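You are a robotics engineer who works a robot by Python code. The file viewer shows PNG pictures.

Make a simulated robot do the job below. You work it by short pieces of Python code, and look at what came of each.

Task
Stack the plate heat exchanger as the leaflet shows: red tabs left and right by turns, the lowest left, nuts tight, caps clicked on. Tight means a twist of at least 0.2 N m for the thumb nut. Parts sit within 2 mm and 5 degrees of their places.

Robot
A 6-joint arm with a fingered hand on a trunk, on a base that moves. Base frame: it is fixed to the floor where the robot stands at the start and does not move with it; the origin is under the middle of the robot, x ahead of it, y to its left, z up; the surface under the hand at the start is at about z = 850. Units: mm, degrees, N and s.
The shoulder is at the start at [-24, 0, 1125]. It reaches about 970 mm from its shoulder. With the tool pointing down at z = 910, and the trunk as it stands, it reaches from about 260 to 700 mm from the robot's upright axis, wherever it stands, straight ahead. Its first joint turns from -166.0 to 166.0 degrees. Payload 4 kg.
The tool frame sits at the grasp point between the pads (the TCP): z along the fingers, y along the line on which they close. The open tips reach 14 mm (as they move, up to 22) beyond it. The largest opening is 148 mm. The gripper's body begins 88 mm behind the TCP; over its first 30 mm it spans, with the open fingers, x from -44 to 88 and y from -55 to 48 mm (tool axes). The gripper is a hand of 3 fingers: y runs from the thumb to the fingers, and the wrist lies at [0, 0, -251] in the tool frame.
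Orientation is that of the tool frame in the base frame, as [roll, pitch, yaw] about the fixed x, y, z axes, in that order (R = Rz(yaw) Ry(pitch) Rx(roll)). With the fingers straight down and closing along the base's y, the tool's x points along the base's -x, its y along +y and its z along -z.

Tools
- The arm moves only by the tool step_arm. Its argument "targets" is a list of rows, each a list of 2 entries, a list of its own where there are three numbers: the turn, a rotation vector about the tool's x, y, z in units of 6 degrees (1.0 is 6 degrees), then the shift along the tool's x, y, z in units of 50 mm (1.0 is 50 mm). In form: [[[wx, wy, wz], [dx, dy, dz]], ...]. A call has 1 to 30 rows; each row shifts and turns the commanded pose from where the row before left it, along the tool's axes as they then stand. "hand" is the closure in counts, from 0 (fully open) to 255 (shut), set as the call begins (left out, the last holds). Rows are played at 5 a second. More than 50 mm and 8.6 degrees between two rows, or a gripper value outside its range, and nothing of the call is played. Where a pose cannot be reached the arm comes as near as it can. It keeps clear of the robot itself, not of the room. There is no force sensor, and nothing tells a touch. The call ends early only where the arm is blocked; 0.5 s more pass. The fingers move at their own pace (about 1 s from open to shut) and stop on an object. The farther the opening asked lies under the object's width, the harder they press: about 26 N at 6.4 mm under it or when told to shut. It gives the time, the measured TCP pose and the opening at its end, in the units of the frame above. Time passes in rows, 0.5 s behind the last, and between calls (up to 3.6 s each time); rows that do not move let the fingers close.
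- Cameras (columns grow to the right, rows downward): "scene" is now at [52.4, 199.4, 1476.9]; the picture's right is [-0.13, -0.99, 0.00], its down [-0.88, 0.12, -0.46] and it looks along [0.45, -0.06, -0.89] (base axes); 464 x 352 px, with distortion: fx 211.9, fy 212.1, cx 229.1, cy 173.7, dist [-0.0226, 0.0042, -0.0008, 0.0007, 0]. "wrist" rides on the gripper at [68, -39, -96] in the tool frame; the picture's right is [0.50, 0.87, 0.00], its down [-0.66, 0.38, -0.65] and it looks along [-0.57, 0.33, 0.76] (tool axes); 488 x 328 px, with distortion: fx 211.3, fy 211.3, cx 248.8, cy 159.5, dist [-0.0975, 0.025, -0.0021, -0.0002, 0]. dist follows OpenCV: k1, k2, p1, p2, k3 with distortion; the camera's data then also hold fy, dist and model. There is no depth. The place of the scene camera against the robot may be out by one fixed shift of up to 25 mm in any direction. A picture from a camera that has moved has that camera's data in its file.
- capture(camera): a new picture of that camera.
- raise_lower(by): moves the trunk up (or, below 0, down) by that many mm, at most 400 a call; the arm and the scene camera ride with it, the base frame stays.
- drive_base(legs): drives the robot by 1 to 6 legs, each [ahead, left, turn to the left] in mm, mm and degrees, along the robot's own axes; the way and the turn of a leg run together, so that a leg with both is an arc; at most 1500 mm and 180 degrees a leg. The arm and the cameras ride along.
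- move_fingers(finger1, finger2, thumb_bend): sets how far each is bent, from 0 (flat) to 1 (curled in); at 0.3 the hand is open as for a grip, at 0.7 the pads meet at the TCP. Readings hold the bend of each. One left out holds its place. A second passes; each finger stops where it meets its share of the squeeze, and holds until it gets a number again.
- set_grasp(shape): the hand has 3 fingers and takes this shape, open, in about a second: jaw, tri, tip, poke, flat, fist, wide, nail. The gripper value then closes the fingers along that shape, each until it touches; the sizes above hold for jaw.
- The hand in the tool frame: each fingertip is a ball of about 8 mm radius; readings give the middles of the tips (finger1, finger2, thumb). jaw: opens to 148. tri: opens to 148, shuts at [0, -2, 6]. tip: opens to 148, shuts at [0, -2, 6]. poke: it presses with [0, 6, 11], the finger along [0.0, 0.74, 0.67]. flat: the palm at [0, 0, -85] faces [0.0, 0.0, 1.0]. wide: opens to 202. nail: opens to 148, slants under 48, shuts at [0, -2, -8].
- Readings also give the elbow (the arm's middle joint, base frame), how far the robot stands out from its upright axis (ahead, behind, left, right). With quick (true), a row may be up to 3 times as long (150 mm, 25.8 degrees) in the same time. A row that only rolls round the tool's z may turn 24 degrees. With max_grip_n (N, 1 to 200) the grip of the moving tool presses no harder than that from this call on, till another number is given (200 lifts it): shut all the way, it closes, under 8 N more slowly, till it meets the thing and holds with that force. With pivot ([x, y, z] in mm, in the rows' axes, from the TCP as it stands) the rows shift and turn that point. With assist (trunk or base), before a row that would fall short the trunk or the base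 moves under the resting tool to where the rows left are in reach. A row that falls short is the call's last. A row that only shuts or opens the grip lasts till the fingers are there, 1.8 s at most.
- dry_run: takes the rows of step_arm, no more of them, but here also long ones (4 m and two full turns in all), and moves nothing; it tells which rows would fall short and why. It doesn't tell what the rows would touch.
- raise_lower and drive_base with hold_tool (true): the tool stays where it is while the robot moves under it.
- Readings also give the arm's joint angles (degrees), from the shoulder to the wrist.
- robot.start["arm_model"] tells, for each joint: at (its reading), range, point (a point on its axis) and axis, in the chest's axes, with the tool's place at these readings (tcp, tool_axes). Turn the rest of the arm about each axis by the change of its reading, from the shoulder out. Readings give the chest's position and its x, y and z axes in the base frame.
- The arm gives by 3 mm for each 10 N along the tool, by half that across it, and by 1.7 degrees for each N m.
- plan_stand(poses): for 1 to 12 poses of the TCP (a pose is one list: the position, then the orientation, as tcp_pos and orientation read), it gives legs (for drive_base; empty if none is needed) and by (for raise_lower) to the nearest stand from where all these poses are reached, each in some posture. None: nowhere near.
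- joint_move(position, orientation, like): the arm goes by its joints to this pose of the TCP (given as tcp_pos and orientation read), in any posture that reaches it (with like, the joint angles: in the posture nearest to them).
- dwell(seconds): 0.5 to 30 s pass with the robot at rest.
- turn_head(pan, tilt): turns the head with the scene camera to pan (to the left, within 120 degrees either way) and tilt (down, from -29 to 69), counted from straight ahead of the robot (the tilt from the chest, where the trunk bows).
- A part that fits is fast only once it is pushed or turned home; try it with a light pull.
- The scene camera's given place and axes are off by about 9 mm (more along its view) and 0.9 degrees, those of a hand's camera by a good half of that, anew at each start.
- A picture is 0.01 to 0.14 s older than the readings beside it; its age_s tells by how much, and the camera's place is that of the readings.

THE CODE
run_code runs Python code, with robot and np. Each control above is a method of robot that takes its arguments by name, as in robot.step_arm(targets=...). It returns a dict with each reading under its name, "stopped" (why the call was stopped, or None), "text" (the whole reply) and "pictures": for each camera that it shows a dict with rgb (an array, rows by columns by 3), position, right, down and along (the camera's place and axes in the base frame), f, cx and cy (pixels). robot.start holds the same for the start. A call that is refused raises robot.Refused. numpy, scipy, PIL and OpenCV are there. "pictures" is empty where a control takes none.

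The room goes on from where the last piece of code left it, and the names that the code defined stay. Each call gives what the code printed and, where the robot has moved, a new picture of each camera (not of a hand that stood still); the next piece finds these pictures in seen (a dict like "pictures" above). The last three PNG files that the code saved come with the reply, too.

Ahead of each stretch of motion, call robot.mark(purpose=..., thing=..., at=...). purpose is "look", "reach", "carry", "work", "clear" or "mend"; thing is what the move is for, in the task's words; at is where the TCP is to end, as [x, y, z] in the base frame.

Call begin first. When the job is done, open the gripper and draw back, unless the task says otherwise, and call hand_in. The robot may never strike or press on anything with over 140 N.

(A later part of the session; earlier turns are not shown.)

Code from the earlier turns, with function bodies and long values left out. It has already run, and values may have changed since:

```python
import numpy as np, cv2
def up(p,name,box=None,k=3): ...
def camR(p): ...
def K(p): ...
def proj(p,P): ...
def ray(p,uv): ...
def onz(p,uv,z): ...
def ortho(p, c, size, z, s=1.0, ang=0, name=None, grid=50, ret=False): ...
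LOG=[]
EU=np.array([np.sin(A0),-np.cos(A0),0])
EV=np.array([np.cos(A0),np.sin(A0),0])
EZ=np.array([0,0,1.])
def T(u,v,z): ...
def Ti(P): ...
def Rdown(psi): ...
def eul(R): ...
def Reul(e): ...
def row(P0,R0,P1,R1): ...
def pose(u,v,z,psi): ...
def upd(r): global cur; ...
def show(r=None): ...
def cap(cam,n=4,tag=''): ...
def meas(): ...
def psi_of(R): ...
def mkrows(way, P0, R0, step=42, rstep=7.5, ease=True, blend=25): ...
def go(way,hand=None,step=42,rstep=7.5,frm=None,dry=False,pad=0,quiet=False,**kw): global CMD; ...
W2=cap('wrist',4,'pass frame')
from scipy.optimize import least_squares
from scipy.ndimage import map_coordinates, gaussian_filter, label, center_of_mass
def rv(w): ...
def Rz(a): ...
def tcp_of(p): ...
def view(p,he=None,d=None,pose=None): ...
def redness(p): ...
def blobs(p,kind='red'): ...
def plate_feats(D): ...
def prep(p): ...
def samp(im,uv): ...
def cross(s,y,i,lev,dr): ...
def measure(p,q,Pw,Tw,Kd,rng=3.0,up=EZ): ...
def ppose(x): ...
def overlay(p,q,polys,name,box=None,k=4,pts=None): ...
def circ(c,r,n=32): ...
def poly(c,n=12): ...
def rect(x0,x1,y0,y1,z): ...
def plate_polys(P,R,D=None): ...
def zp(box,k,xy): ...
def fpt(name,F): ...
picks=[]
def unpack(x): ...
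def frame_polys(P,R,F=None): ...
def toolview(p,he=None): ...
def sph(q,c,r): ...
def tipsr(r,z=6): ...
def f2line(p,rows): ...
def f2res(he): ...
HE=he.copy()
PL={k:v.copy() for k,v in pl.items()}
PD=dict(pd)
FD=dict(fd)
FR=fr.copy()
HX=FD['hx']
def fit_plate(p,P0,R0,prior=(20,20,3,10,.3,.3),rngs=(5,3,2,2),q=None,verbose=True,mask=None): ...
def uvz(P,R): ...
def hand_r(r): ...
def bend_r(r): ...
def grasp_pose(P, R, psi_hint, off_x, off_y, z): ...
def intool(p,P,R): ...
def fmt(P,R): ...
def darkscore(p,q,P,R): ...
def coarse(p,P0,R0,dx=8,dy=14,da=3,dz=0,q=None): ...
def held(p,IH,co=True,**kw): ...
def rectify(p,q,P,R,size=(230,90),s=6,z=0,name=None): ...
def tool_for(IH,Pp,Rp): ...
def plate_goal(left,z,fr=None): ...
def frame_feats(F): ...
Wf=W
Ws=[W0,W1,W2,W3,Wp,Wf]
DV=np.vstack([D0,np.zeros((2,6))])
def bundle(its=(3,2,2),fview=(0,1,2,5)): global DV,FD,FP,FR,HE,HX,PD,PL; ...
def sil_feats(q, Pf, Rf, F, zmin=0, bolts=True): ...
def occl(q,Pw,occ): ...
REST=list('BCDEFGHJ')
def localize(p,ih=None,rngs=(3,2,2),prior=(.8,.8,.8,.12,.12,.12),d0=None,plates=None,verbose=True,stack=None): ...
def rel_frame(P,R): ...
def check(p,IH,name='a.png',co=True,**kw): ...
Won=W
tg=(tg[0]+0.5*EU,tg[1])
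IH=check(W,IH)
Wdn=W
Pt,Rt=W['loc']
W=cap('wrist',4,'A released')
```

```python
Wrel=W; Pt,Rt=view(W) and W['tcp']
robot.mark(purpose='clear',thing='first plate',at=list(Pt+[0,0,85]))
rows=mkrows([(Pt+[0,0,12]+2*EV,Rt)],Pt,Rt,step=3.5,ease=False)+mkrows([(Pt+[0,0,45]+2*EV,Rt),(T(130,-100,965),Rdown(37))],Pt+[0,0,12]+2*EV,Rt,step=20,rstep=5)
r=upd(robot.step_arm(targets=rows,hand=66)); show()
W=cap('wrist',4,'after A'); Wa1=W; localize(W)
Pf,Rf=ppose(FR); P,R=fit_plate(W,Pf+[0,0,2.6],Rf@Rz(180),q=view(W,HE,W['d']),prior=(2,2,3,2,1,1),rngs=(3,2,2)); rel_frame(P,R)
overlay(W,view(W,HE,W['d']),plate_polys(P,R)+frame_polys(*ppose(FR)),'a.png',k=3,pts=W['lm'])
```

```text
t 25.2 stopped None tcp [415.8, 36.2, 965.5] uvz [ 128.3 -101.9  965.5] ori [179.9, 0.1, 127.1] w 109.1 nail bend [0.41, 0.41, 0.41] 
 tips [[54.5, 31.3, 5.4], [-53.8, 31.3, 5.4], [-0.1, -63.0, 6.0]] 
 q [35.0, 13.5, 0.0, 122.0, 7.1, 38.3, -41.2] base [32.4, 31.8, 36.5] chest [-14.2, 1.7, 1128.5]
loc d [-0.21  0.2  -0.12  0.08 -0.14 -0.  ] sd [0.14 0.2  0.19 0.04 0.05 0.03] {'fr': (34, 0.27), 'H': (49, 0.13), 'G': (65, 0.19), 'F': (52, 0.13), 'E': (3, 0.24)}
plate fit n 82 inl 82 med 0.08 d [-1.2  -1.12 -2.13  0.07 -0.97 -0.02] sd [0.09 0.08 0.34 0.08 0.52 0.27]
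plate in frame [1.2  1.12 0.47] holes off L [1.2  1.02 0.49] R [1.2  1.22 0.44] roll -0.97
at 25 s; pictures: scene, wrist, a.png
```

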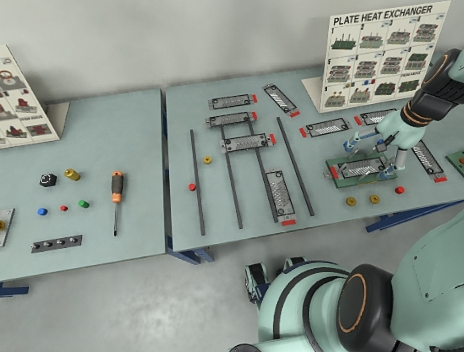

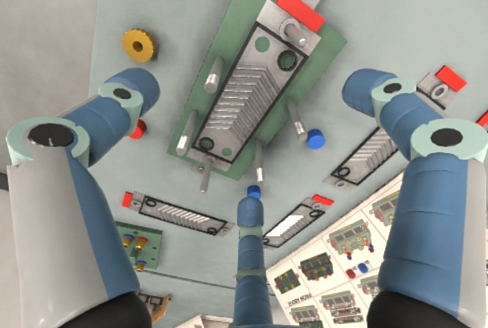

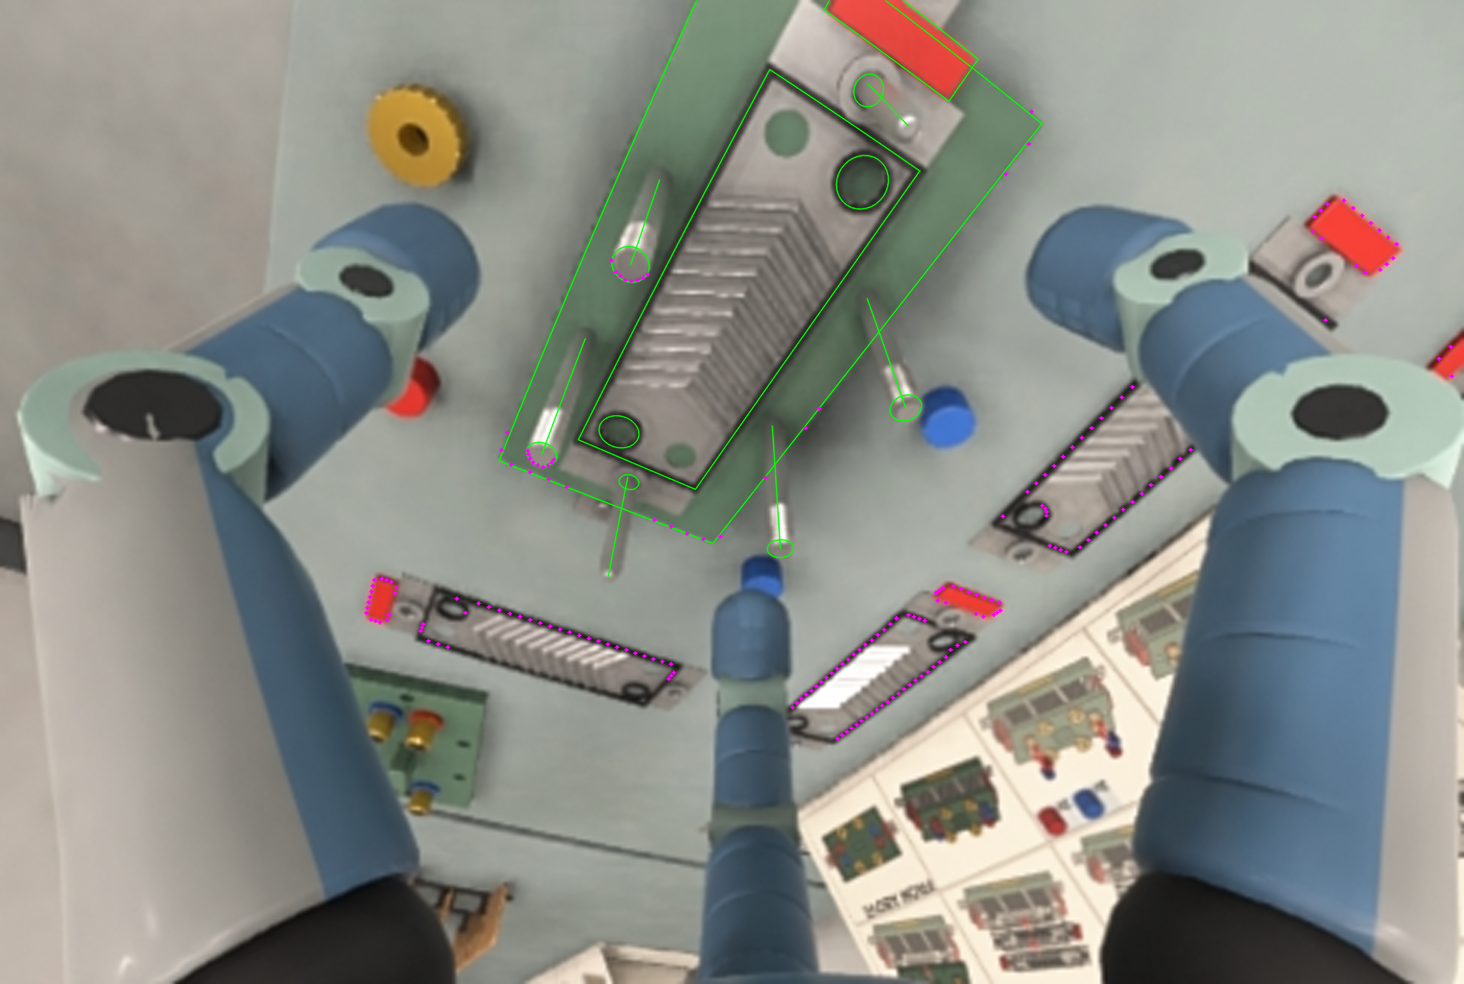

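```python
FD.setdefault('rp',4.0);FD.setdefault('rb',3.4);FD.setdefault('rt',3.9); fk=list(FD)
def cyl_feats(cpos,F,z0=6,pins=True):
    # silhouette samples in frame coordinates; cpos = camera in frame coordinates
    P=[];N=[]
    items=[((sx*F['hx'],0),F['rp'],np.linspace(6,42,10)) for sx in(1,-1)]
    for sx in(1,-1):
        for sy in(1,-1): items+=[((sx*F['bx'],sy*F['by']),F['rb'],np.linspace(6,42,8)),((sx*F['bx'],sy*F['by']),F['rt'],np.linspace(49,60,5))]
    for c,r,zs in items:
        d=np.array(c)-cpos[:2]; L=np.linalg.norm(d); d/=L; t=np.array([-d[1],d[0]]); k=min(r/L,.9)
        for s in(1,-1):
            e=s*t*np.sqrt(1-k*k)-d*k
            for z in zs: P.append([c[0]+r*e[0],c[1]+r*e[1],z]); N.append([e[0],e[1],0])
    return np.array(P),np.array(N)
def gen_edge(p,q,Pw,Tw,rng=2.0,thr=9):
    prep(p); uv=proj(q,Pw); t=proj(q,Pw+Tw*.5)-uv; tl=np.linalg.norm(t,axis=1,keepdims=True); t/=tl+1e-9; n=np.c_[-t[:,1],t[:,0]]
    H,W=p['g'].shape; s=np.arange(-rng-1.5,rng+1.51,.25); out=[]
    if 'lg' not in p: p['lg']=np.dstack([p['g'],(p['rgbf'][...,1]-p['rgbf'][...,0])*2.5,(p['rgbf'][...,1]-p['rgbf'][...,2])*2.])
    for i in range(len(Pw)):
        pts=uv[i]+s[:,None]*n[i]
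        if pts.min()<1 or pts[:,0].max()>W-2 or pts[:,1].max()>H-2 or tl[i]<.08: continue
        if samp(p['bad'].astype(float),pts).max()>.3: continue
        pf=np.stack([sum(samp(p['lg'][...,c],pts+k*t[i]) for k in(-1,0,1))/3 for c in range(3)],1)
        g=np.linalg.norm(np.gradient(gaussian_filter(pf,(1.5,0)),axis=0),axis=1)*4; c=np.abs(s)<=rng; j=np.where(c)[0][g[c].argmax()]
        if abs(s[j])>rng-.2 or g[j]<thr: continue
        w=np.clip(g[j-3:j+4]-g[j]*.6,0,None); out.append((i,uv[i]+n[i]*(s[j-3:j+4]@w/w.sum()),n[i]))
    if not out: return np.zeros(0,int),np.zeros((0,2)),np.zeros((0,2))
    return tuple(np.array(x) for x in zip(*out))
Wtip=[p for p in LOG if p['tag']=='A at tips'][0]
FV=[W2,Wf,Wtip,Won,Wdn,Wrel,Wa1]; localize(Wrel,None); W2['d']=DV[2]; Wf['d']=DV[5]
def occ_of(p):
    if p['tag'] in('A over frame','A at tips','A on pins','A down'):
        Pt=p['tcp'][0]+p['d'][:3]; Rt=p['tcp'][1]; return [(Pt+Rt@IH[0],Rt@IH[1],-95,107,-31,31)]
    return []
pk2=[(Wrel,'pLt',(1318,205)),(Wrel,'pRt',(632,806)),(Wrel,'bFLt',(738,536)),(Wrel,'bFRt',(541,774)),(Wrel,'bBLt',(1146,633)),(Wrel,'bBRt',(900,782)),(Wrel,'cFR',(437,622)),(Wrel,'cBL',(1277,124)),
 (Wa1,'pLt',(905,126)),(Wa1,'bFLt',(631,264)),(Wa1,'bFRt',(542,455)),(Wa1,'bBLt',(906,409)),(Wa1,'bBRt',(781,549)),(Wdn,'pLt',(1316,219)),(Wdn,'bFLt',(768,539)),(Wtip,'bFLt',(699,296))]
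pk2=[(p,nm,zp((0,0),3,xy)) for p,nm,xy in pk2]+[(Won,'pLt',zp((325,0),10,(494,424)))]+[(Ws[i],nm,uv) for i,nm,uv in picks if i in(2,5)]
x=np.r_[FR[:4],list(FD.values()),np.concatenate([p['d'] for p in FV])]; nf=len(fk); Pf_,Tf_,Kf_=plate_feats(PD)
for g in(3,2,1.5):
    fr=np.r_[x[:4],0,0]; fd=dict(zip(fk,x[4:4+nf])); Dd=x[4+nf:].reshape(-1,6); Pq,Rq=ppose(fr); M=[]
    for p,d in zip(FV,Dd):
        q=view(p,HE,d); oc=occ_of(p); C,_=cyl_feats(Rq.T@(q['position']-Pq),fd); Pw=Pq+C@Rq.T; ok=np.where(~occl(q,Pw,oc))[0]
        m=gen_edge(p,q,Pw[ok],np.tile(EZ,(len(ok),1)),g); M1=(ok[m[0]],m[1],m[2])
        S_=sil_feats(q,Pq,Rq,fd,bolts=False); ok=np.where(~occl(q,S_[0],oc))[0]; m=measure(p,q,S_[0][ok],S_[1][ok],S_[2][ok],rng=g); M2=(ok[m[0]],m[1],m[2])
        X=[];U=[];N=[]
        for k in 'FGH':
            P,R=ppose(PL[k]); Pw=P+Pf_@R.T; ok=~occl(q,Pw,oc); m=measure(p,q,Pw[ok],(Tf_@R.T)[ok],Kf_[ok],rng=2); X.append(Pw[ok][m[0]]);U.append(m[1]);N.append(m[2])
        M.append((M1,M2,tuple(map(np.concatenate,(X,U,N)))))
    def res(x):
        fr=np.r_[x[:4],0,0]; fd=dict(zip(fk,x[4:4+nf])); Dd=x[4+nf:].reshape(-1,6); Pq,Rq=ppose(fr); r=[(Dd/[.7,.7,.7,.12,.12,.12]).ravel()]; qs={}
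        for p,d,(M1,M2,M3) in zip(FV,Dd,M):
            q=view(p,HE,d); qs[p['i']]=q; C,_=cyl_feats(Rq.T@(q['position']-Pq),fd)
            r.append(((proj(q,Pq+C[M1[0]]@Rq.T)-M1[1])*M1[2]).sum(1)/.5)
            r.append(((proj(q,sil_feats(q,Pq,Rq,fd,bolts=False)[0][M2[0]])-M2[1])*M2[2]).sum(1)/.5)
            r.append(((proj(q,M3[0])-M3[1])*M3[2]).sum(1)/.5)
        for p,nm,uv in pk2: r.append((proj(qs[p['i']],Pq+Rq@fpt(nm,fd))-uv)/.7)
        return np.concatenate(r)
    s=least_squares(res,x,loss='cauchy',max_nfev=12); x=s.x; print(len(s.fun),round(s.cost))
fr=np.r_[x[:4],0,0]; fd=dict(zip(fk,x[4:4+nf])); Dd=x[4+nf:].reshape(-1,6)
print(fr.round(2),{k:round(float(v),2) for k,v in fd.items()}); print(Dd.round(2))
FR=fr;FD=fd
for i,nm in((5,'a.png'),(3,'b.png')): overlay(FV[i],view(FV[i],HE,Dd[i]),frame_polys(*ppose(FR)),nm,k=3,pts=np.vstack([M[i][0][1],M[i][1][1]]))
```

```text
loc d [ 0.02  0.   -0.05  0.12  0.15 -0.03] sd [0.15 0.2  0.25 0.06 0.09 0.06] {'fr': (21, 0.12), 'G': (24, 0.35), 'F': (20, 0.07), 'H': (13, 0.3)}
1490 274
1480 209
1463 175
[154.58 -96.47 864.18   0.47   0.     0.  ] {'L': 99.51, 'W': 49.48, 'hx': 81.06, 'hp': 54.38, 'bx': 30.01, 'by': 37.99, 'hb': 65.46, 'rp': 3.97, 'rb': 3.75, 'rt': 3.85}
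[[ 0.74  0.73 -0.32  0.04 -0.08  0.08]
 [ 0.15  0.06 -1.01 -0.09 -0.01  0.07]
 [ 0.62 -0.38  0.21  0.21 -0.01 -0.05]
 [ 0.22 -0.32  0.58  0.18 -0.03 -0.08]
 [ 0.52 -0.29  0.41  0.13 -0.09  0.03]
 [-0.17 -0.47 -0.5   0.25 -0.    0.05]
 [ 0.04  0.16  0.05  0.09 -0.07  0.01]]
at 25 s; pictures: a.png, b.png
```

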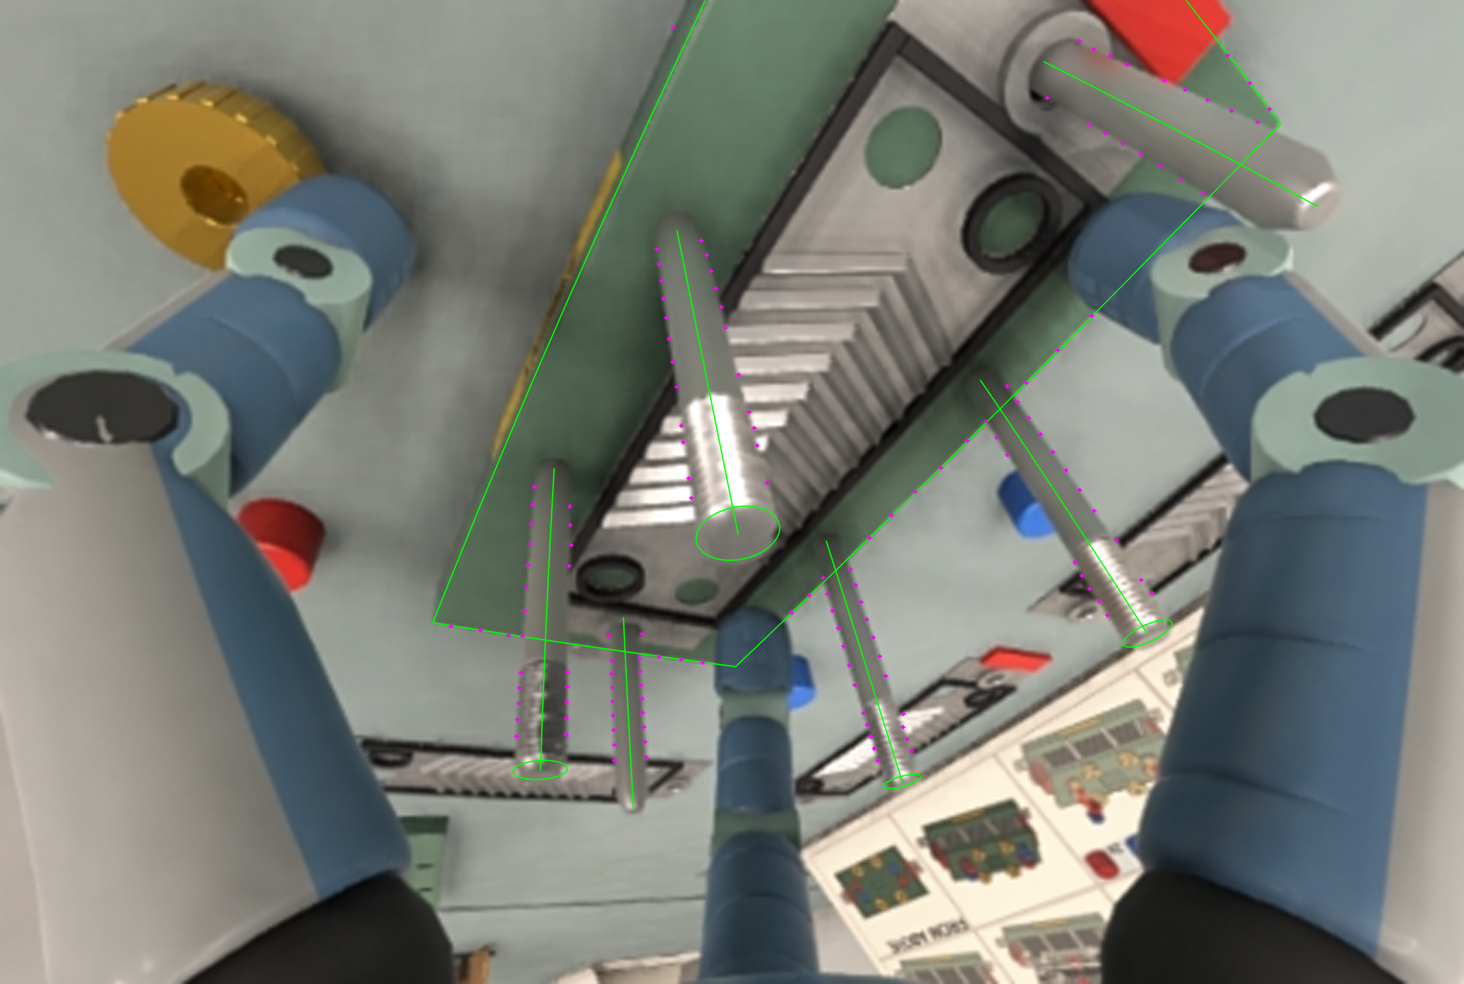

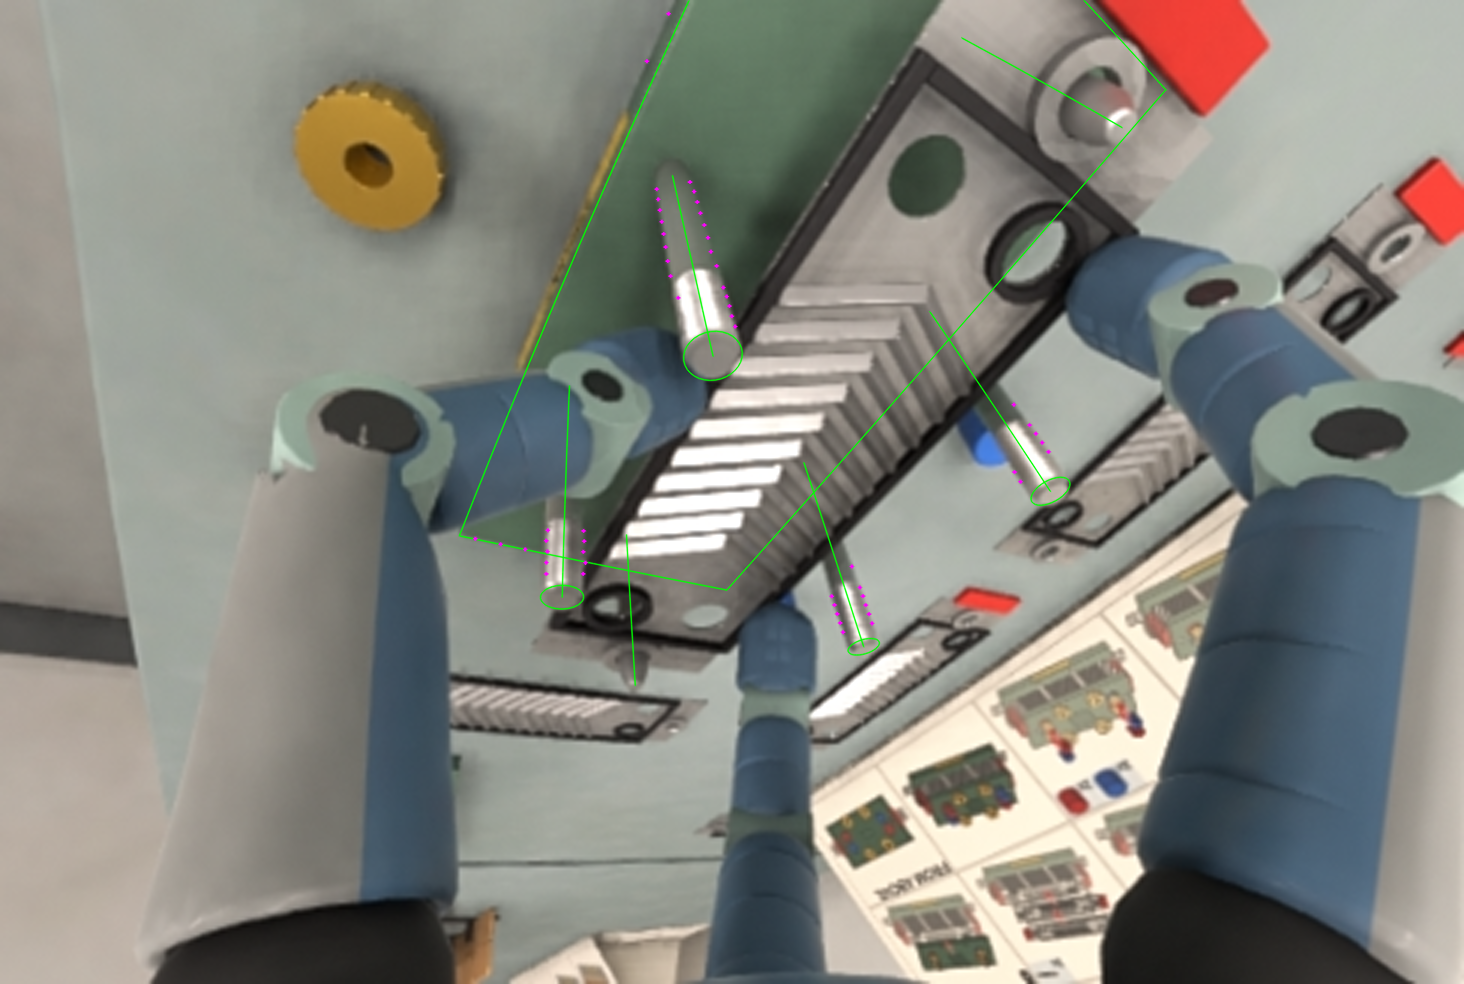

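```python
HX=81.0; FD['hx']=81.0
def localize(p,ih=None,rngs=(3,2,1.5),prior=(.8,.8,.8,.12,.12,.12),d0=None,plates=None,verbose=True,occ_extra=None):
    view(p); d=np.zeros(6) if d0 is None else np.array(d0,float); Pf,Tf,Kf=plate_feats(PD); Pq,Rq=ppose(FR)
    for g in rngs:
        q=view(p,HE,d); Pt=p['tcp'][0]+d[:3]; Rt=rv(d[3:])@p['tcp'][1]
        occ=[] if ih is None else [(Pt+Rt@ih[0],Rt@ih[1])+HELD_BOX]
        if STACK>0: occ+=[(Pq+[0,0,z],Rq,-104,104,-29,29) for z in np.linspace(1,STACK,1+int(STACK/8))]
        if occ_extra: occ+=occ_extra
        X=[];U=[];N=[];nm=[]
        def add(k,Pw,m): X.append(Pw[m[0]]);U.append(m[1]);N.append(m[2]);nm.extend([k]*len(m[0]))
        for k in (REST if plates is None else plates):
            if k in 'CI': continue
            P,R=ppose(PL[k]); Pw=P+Pf@R.T; ok=~occl(q,Pw,occ)
            if ok.any(): add(k,Pw[ok],measure(p,q,Pw[ok],(Tf@R.T)[ok],Kf[ok],rng=max(g,2)))
        Pw,Tw,Kd=sil_feats(q,Pq,Rq,FD); Pw[Pw[:,2]<Pq[2]-10,2]=Pq[2]-14; ok=~occl(q,Pw,occ)
        if ok.any(): add('fr',Pw[ok],measure(p,q,Pw[ok],Tw[ok],Kd[ok],rng=g))
        C,_=cyl_feats(Rq.T@(q['position']-Pq),FD); Pw=Pq+C@Rq.T; ok=~occl(q,Pw,occ)&(C[:,2]>STACK+3)
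        if ok.any(): add('cyl',Pw[ok],gen_edge(p,q,Pw[ok],np.tile(EZ,(ok.sum(),1)),g))
        X,U,N=map(np.concatenate,(X,U,N)); nm=np.array(nm); sg=np.array([.5 if k in('fr','cyl') else .9 for k in nm])
        f=lambda d:np.r_[((proj(view(p,HE,d),X)-U)*N).sum(1)/sg,d/np.array(prior)]
        s=least_squares(f,d,loss='cauchy',f_scale=1. if g<4 else 3.); d=s.x
    r=s.fun[:-6]*sg; sd=np.sqrt(np.diag(np.linalg.inv(s.jac.T@s.jac)))
    if verbose: print('loc d',d.round(2),'sd',sd.round(2),{str(k):(int((nm==k).sum()),round(float(np.median(np.abs(r[nm==k]))),2)) for k in set(nm)})
    p['d']=d; p['lm']=U; p['loc']=(p['tcp'][0]+d[:3],rv(d[3:])@p['tcp'][1]); return p['loc']
HELD_BOX=(-95,107,-31,31); STACK=0
for p in(Wf,Wtip,Won): check(p,IH,None,co=False,plates=[])
STACK=3.5; localize(Wa1); Pf,Rf=ppose(FR); P,R=fit_plate(Wa1,Pf+[0,0,2.6],Rf@Rz(180),q=view(Wa1,HE,Wa1['d']),prior=(2,2,3,2,1,1),rngs=(3,2,2)); rel_frame(P,R)
PB,RB=ppose(PL['B'])
tg=grasp_pose(PB,RB,37,0,-6.3,892)
way=[(T(0,-30,962),tg[1]),(tg[0]+[0,0,25]+30*EU-15*EV,tg[1]),tg]; go(way,dry=True)
robot.mark(purpose='reach',thing='second plate',at=list(tg[0]-[0,0,25]))
go(way,frm=Wa1['loc'],hand=67,max_grip_n=10)
W=cap('wrist',4,'pre B'); PB,RB=fit_plate(W,*coarse(W,PB,RB,6,6,1.5),rngs=(4,3,2,2)); print(uvz(PB,RB),Ti(W['tcp'][0]))
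overlay(W,view(W),plate_polys(PB,RB),'a.png',k=3,pts=W['m'])
```

```text
plate fit n 67 inl 64 med 0.14 d [-0.09  0.91 -0.31  0.04 -0.25  0.02] sd [0.05 0.1  0.11 0.08 0.19 0.09]
in hand [ -7.05  12.     7.97   0.17 -10.82   0.05] world [ 152.9   -94.94  947.19 -179.11    0.57   -0.53]
loc d [ 0.16 -0.04  0.06  0.04 -0.02  0.04] sd [0.31 0.16 0.64 0.12 0.12 0.12] {'fr': (10, 0.12), 'cyl': (32, 0.23)}
plate in frame [-1.55  1.66 83.08] holes off L [-1.55  1.03 83.86] R [-1.56  2.29 82.3 ] roll 0.53
plate fit n 64 inl 58 med 0.21 d [-0.09  0.87 -0.4   0.07 -0.45  0.01] sd [0.05 0.13 0.14 0.08 0.26 0.09]
in hand [ -7.04  12.01   8.06   0.14 -10.62   0.04] world [ 153.25  -97.26  924.13 -179.41   -0.02    0.16]
loc d [ 0.19 -0.6   0.7   0.76 -0.02 -0.01] sd [0.31 0.15 0.57 0.26 0.12 0.1 ] {'fr': (10, 0.53), 'cyl': (36, 0.19)}
plate in frame [-0.81 -0.94 60.69] holes off L [-0.8  -1.09 61.3 ] R [-0.81 -0.79 60.07] roll -0.5
plate fit n 58 inl 47 med 0.19 d [-0.08  0.92 -0.39  0.06 -0.52  0.02] sd [0.05 0.13 0.13 0.09 0.26 0.09]
in hand [ -7.04  11.97   8.05   0.15 -10.55   0.05] world [ 153.77  -97.03  907.87 -179.44   -0.15    0.16]
loc d [-0.23 -0.34  2.23  0.77 -0.03 -0.04] sd [0.27 0.07 0.67 0.21 0.13 0.08] {'fr': (5, 0.1), 'cyl': (51, 0.16)}
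plate in frame [-0.74 -0.9  45.96] holes off L [-0.73 -0.95 46.57] R [-0.74 -0.84 45.35] roll -0.64
loc d [ 0.12  0.06  0.1   0.1  -0.05  0.03] sd [0.1  0.12 0.21 0.06 0.06 0.04] {'fr': (30, 0.25), 'H': (49, 0.13), 'G': (65, 0.16), 'F': (52, 0.12), 'E': (3, 0.21), 'cyl': (88, 0.2)}
plate fit n 82 inl 82 med 0.08 d [-0.94 -0.61 -0.16  0.17 -0.93 -0.08] sd [0.09 0.08 0.34 0.08 0.53 0.27]
plate in frame [0.94 0.61 2.44] holes off L [0.94 0.37 2.56] R [0.94 0.84 2.32] roll -0.93
11 every row is in reach
t 27.9 stopped None tcp [362.1, 402.3, 892.4] uvz [-196.4   75.5  892.4] ori [-179.9, -0.1, 127.7] w 109.1 nail bend [0.41, 0.41, 0.41] 
 tips [[54.5, 31.3, 5.4], [-53.8, 31.3, 5.4], [-0.1, -63.0, 6.0]] 
 q [-11.2, 32.9, 0.0, 100.2, -2.1, 39.5, 11.4] base [32.4, 31.8, 36.5] chest [-14.2, 1.6, 1128.5]
 err uvz [-1.63  3.11  0.4 ] rot [ 0.02  0.14 -0.06]
plate fit n 78 inl 70 med 0.17 d [-0.2   0.25  0.65 -0.02 -0.03 -0.37] sd [0.08 0.06 0.22 0.07 0.28 0.15]
[-194.9    66.34  861.95    0.74    0.63   -0.37] [-196.42013042   75.02731244  892.62988677]
at 28 s; pictures: scene, wrist, a.png
```

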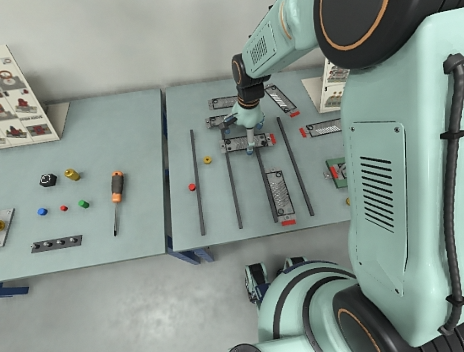

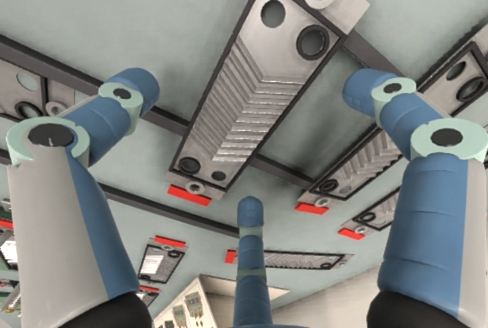

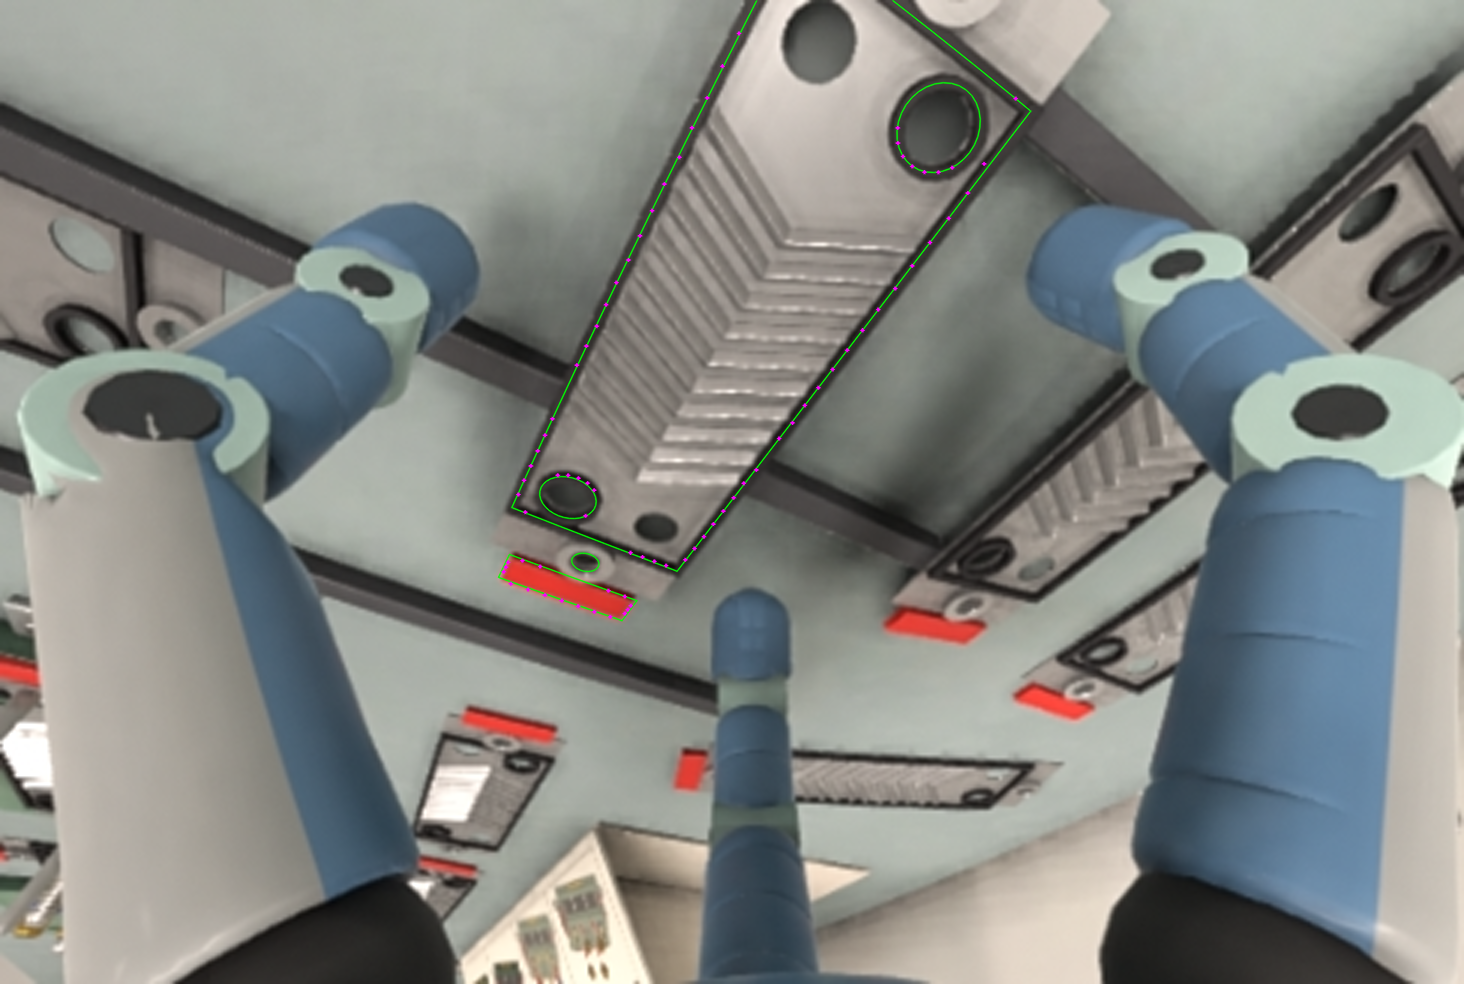

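```python
def rob(r,c=1.): return np.sign(r)*c*np.sqrt(np.log1p((r/c)**2))
def localize(p,ih=None,rngs=(3,2,1.5),prior=(.7,.7,.7,.12,.12,.12),d0=None,plates=None,verbose=True,occ_extra=None):
    view(p); d=np.zeros(6) if d0 is None else np.array(d0,float); Pf,Tf,Kf=plate_feats(PD); Pq,Rq=ppose(FR)
    for g in rngs:
        q=view(p,HE,d); Pt=p['tcp'][0]+d[:3]; Rt=rv(d[3:])@p['tcp'][1]
        occ=[] if ih is None else [(Pt+Rt@ih[0],Rt@ih[1])+HELD_BOX]
        if STACK>0: occ+=[(Pq+[0,0,z],Rq,-104,104,-29,29) for z in np.linspace(1,STACK,1+int(STACK/8))]
        if occ_extra: occ+=occ_extra
        X=[];U=[];N=[];nm=[]
        def add(k,Pw,m): X.append(Pw[m[0]]);U.append(m[1]);N.append(m[2]);nm.extend([k]*len(m[0]))
        for k in (REST if plates is None else plates):
            if k in 'CI': continue
            P,R=ppose(PL[k]); Pw=P+Pf@R.T; ok=~occl(q,Pw,occ)
            if ok.any(): add(k,Pw[ok],measure(p,q,Pw[ok],(Tf@R.T)[ok],Kf[ok],rng=max(g,2)))
        Pw,Tw,Kd=sil_feats(q,Pq,Rq,FD); Pw[Pw[:,2]<Pq[2]-10,2]=Pq[2]-14; ok=~occl(q,Pw,occ)
        if ok.any(): add('fr',Pw[ok],measure(p,q,Pw[ok],Tw[ok],Kd[ok],rng=g))
        C,_=cyl_feats(Rq.T@(q['position']-Pq),FD); Pw=Pq+C@Rq.T; ok=~occl(q,Pw,occ)&(C[:,2]>STACK+3)
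        if ok.any(): add('cyl',Pw[ok],gen_edge(p,q,Pw[ok],np.tile(EZ,(ok.sum(),1)),g))
        X,U,N=map(np.concatenate,(X,U,N)); nm=np.array(nm); sg=np.array([.6 if k in('fr','cyl') else 1.0 for k in nm])
        raw=lambda d:((proj(view(p,HE,d),X)-U)*N).sum(1)
        s=least_squares(lambda d:np.r_[rob(raw(d)/sg,1. if g<3 else 2.5),d/np.array(prior)],d); d=s.x
    r=raw(d); sd=np.sqrt(np.diag(np.linalg.inv(s.jac.T@s.jac)))
    if verbose: print('loc d',d.round(2),'sd',sd.round(2),{str(k):(int((nm==k).sum()),round(float(np.median(np.abs(r[nm==k]))),2)) for k in set(nm)})
    p['d']=d; p['lm']=U; p['loc']=(p['tcp'][0]+d[:3],rv(d[3:])@p['tcp'][1]); return p['loc']
STACK=0
for p in(Wtip,Won): check(p,IH,None,co=False,plates=[]); check(p,IH,None,co=False)
STACK=3.5; REST.remove('B')
WpB=W
tg=grasp_pose(PB,RB,37,0,-6.0,PB[2]+5.2)
go(tg,frm=W['tcp'],step=13)
r=upd(robot.move_fingers(thumb_bend=0.57)); show()
W=cap('wrist',4,'grip B'); P,R=fit_plate(W,*coarse(W,PB+6*EV,RB,4,8,1.5),rngs=(4,3,2,2),prior=(20,20,5,10,3,3)); IH=intool(W,P,R); print('in hand',fmt(*IH),uvz(P,R))
Pt,Rt=W['tcp']
robot.mark(purpose='carry',thing='second plate',at=list(T(154,-98,880)))
go((Pt+[0,0,40],Rt),frm=W['tcp'],step=14)
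W=cap('wrist',4,'lift B'); P,R,IH=held(W,IH)
overlay(W,view(W),plate_polys(P,R),'a.png',k=3,pts=W['m'])
```

```text
plate fit n 64 inl 58 med 0.21 d [-0.09  0.87 -0.4   0.07 -0.45  0.01] sd [0.05 0.13 0.14 0.08 0.26 0.09]
in hand [ -7.04  12.01   8.06   0.14 -10.62   0.04] world [ 153.25  -97.26  924.13 -179.41   -0.02    0.16]
loc d [ 0.47 -0.32  0.47  0.11 -0.05 -0.08] sd [0.28 0.1  0.47 0.11 0.12 0.08] {'fr': (11, 0.46), 'cyl': (34, 0.24)}
plate in frame [-0.79 -0.59 60.43] holes off L [-0.79 -0.64 60.29] R [-0.79 -0.54 60.57] roll -0.12
plate fit n 64 inl 58 med 0.21 d [-0.09  0.87 -0.4   0.07 -0.45  0.01] sd [0.05 0.13 0.14 0.08 0.26 0.09]
in hand [ -7.04  12.01   8.06   0.14 -10.62   0.04] world [ 153.25  -97.26  924.13 -179.41   -0.02    0.16]
loc d [ 0.54 -0.34  0.35  0.16 -0.01 -0.07] sd [0.2  0.09 0.29 0.06 0.06 0.06] {'fr': (11, 0.46), 'H': (9, 0.16), 'G': (36, 0.2), 'F': (57, 0.13), 'E': (9, 0.24), 'cyl': (36, 0.23)}
plate in frame [-0.74 -0.55 60.31] holes off L [-0.74 -0.62 60.26] R [-0.74 -0.48 60.36] roll -0.13
plate fit n 58 inl 47 med 0.19 d [-0.08  0.92 -0.39  0.06 -0.52  0.02] sd [0.05 0.13 0.13 0.09 0.26 0.09]
in hand [ -7.04  11.97   8.05   0.15 -10.55   0.05] world [ 153.77  -97.03  907.87 -179.44   -0.15    0.16]
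loc d [-0.07 -0.26  0.53  0.12 -0.07 -0.1 ] sd [0.24 0.08 0.43 0.1  0.12 0.07] {'fr': (5, 0.15), 'cyl': (49, 0.22)}
plate in frame [-0.64 -0.76 44.24] holes off L [-0.64 -0.73 44.09] R [-0.64 -0.79 44.39] roll -0.27
plate fit n 58 inl 47 med 0.19 d [-0.08  0.92 -0.39  0.06 -0.52  0.02] sd [0.05 0.13 0.13 0.09 0.26 0.09]
in hand [ -7.04  11.97   8.05   0.15 -10.55   0.05] world [ 153.77  -97.03  907.87 -179.44   -0.15    0.16]
loc d [ 0.11 -0.29  0.57  0.15 -0.04 -0.09] sd [0.2  0.07 0.29 0.05 0.08 0.05] {'fr': (5, 0.14), 'H': (22, 0.09), 'G': (38, 0.24), 'F': (47, 0.17), 'E': (2, 0.07), 'cyl': (53, 0.19)}
plate in frame [-0.51 -0.64 44.28] holes off L [-0.51 -0.63 44.19] R [-0.51 -0.65 44.37] roll -0.27
t 29.0 stopped None tcp [363.0, 399.8, 868.2] uvz [-193.9   74.7  868.2] ori [-179.9, -0.1, 127.7] w 109.1 nail bend [0.41, 0.41, 0.41] 
 tips [[54.5, 31.3, 5.4], [-53.8, 31.3, 5.4], [-0.1, -63.0, 6.0]] 
 q [-11.0, 35.4, 0.0, 100.7, -2.2, 36.6, 11.3] base [32.4, 31.8, 36.5] chest [-14.2, 1.6, 1128.5]
 err uvz [1.11 2.38 1.05] rot [ 0.02  0.14 -0.04]
t 30.2 stopped None tcp [363.0, 399.9, 868.3] uvz [-194.    74.8  868.3] ori [-179.9, -0.1, 127.7] w 71.0 fingers bend [0.4, 0.4, 0.56] 
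 tips [[53.5, 31.7, 5.9], [-53.7, 31.4, 6.7], [-0.4, -35.1, 7.0]] 
 q [-11.0, 35.4, 0.0, 100.7, -2.2, 36.6, 11.3] base [32.5, 31.8, 36.5] chest [-14.2, 1.6, 1128.5]
plate fit n 68 inl 54 med 0.2 d [-0.13 -0.1  -1.02  0.09 -0.13 -1.08] sd [0.13 0.06 0.18 0.07 0.33 0.13]
in hand [  1.23  -2.22   7.41 179.87  -0.59  -1.52] [-195.02   71.75  860.92    0.81    0.5    -1.45]
t 31.5 stopped None tcp [361.9, 396.7, 906.8] uvz [-192.1   72.   906.8] ori [-179.9, -0.1, 127.7] w 70.1 fingers bend [0.4, 0.4, 0.57] 
 tips [[55.4, 31.4, 5.9], [-53.7, 31.4, 6.7], [-0.4, -33.0, 7.3]] 
 q [-11.0, 31.0, 0.0, 100.8, -2.0, 40.8, 11.1] base [32.5, 31.8, 36.5] chest [-14.2, 1.7, 1128.5]
 err uvz [ 1.75 -2.03 -1.52] rot [0.01 0.02 0.02]
plate fit n 12 inl 12 med 0.08 d [2.23 0.96 0.23 1.56 0.03 0.1 ] sd [5.58 0.63 7.83 0.38 6.   5.91]
in hand [ -4.96  -2.7    7.02 176.81  -0.53  -1.45] world [-187.72   69.46  899.91    3.83    0.47   -1.38]
at 31 s; pictures: scene, wrist, a.png
```

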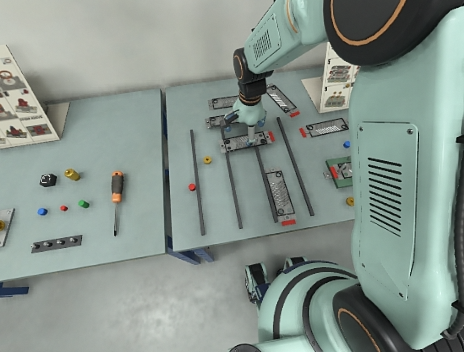

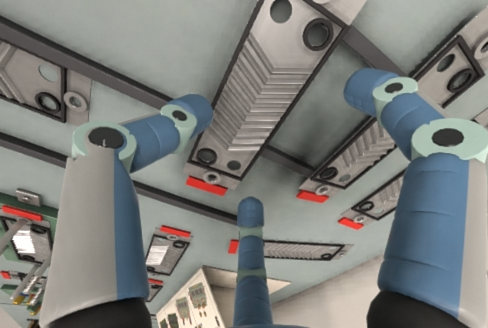

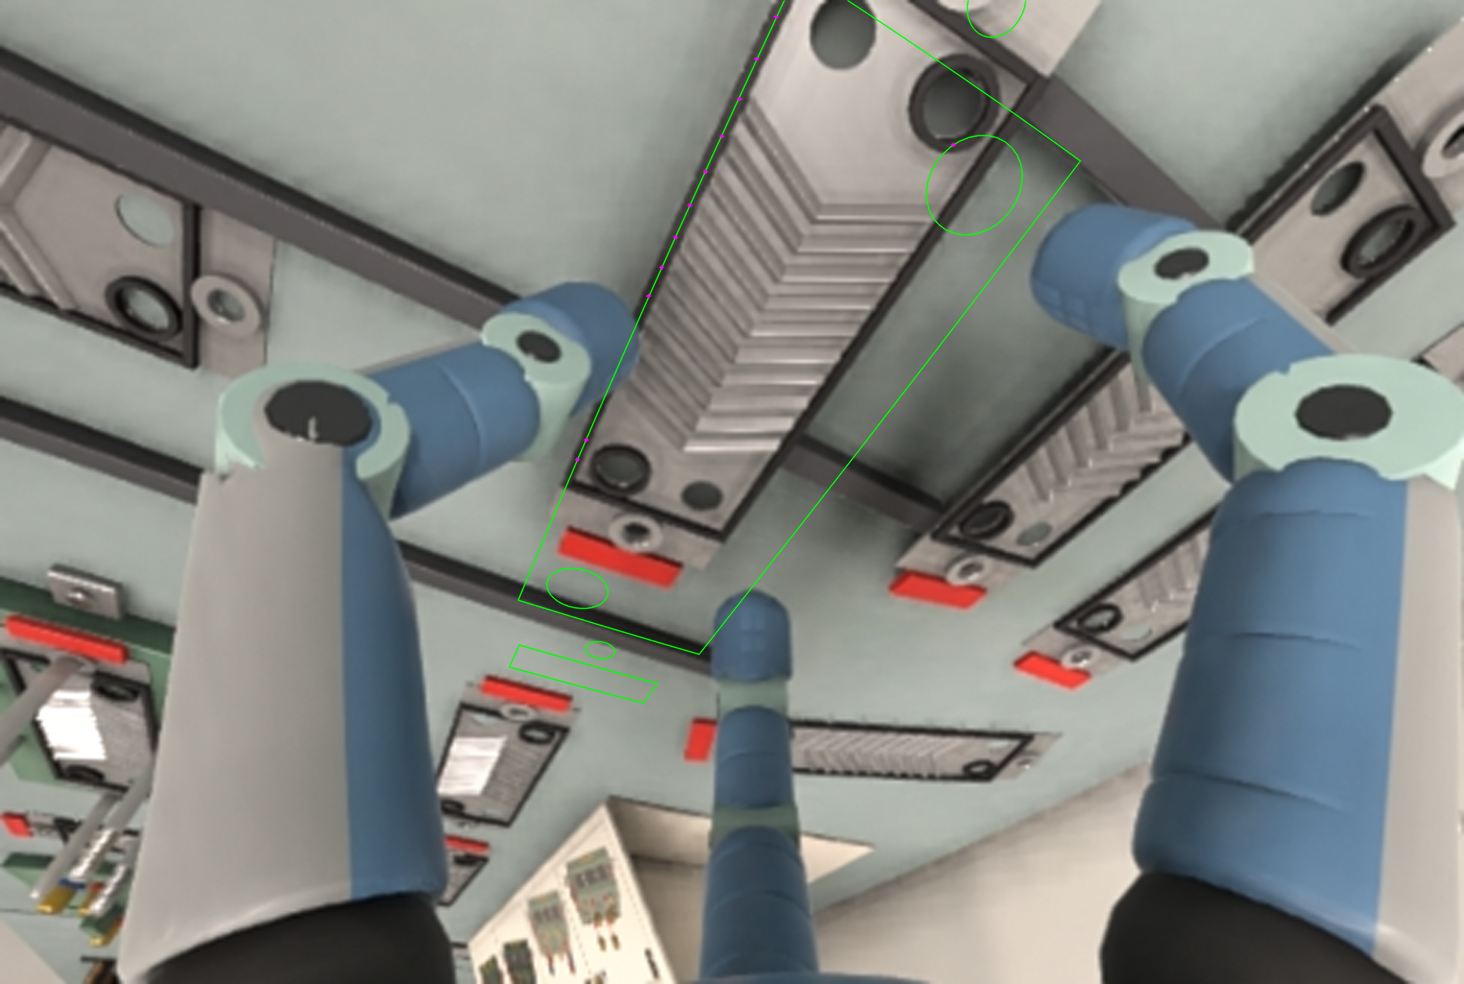

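```python
WlB=W; Wg2=[p for p in LOG if p['tag']=='grip B'][0]
q=view(Wg2); Pt,Rt=Wg2['tcp']; Pg,Rg=fit_plate(Wg2,T(-195,71.75,861.3),RB,rngs=(3,2,2),prior=(20,20,1,10,.2,.2)); print(fmt(*intool(Wg2,Pg,Rg)))
overlay(Wg2,q,plate_polys(Pg,Rg)+[sph(q,Pt+Rt@c,8) for c in Wg2['rd']['fingertips']],'a.png',box=(150,30,420,240),k=5.5,pts=Wg2['m'])
up(Wg2,'b.png',box=(150,30,420,240),k=5.5)
PB,RB=fit_plate(W,*coarse(W,T(-195,72,861.3),RB,6,8,3),rngs=(4,3,2,2)); print(uvz(PB,RB),Ti(W['tcp'][0]))
```

```text
plate fit n 69 inl 53 med 0.23 d [ 0.01  0.   -0.35  0.1  -0.02 -1.04] sd [0.14 0.06 0.17 0.07 0.17 0.13]
[  1.2   -2.22   7.38 179.85  -0.7   -1.48]
plate fit n 75 inl 69 med 0.11 d [-0.36  0.11  0.02  0.08 -0.13 -0.06] sd [0.09 0.06 0.21 0.07 0.28 0.15]
[-195.36   71.58  861.31    3.82    0.48   -0.46] [-192.70043939   72.11596305  906.9348794 ]
at 31 s; pictures: a.png, b.png
```

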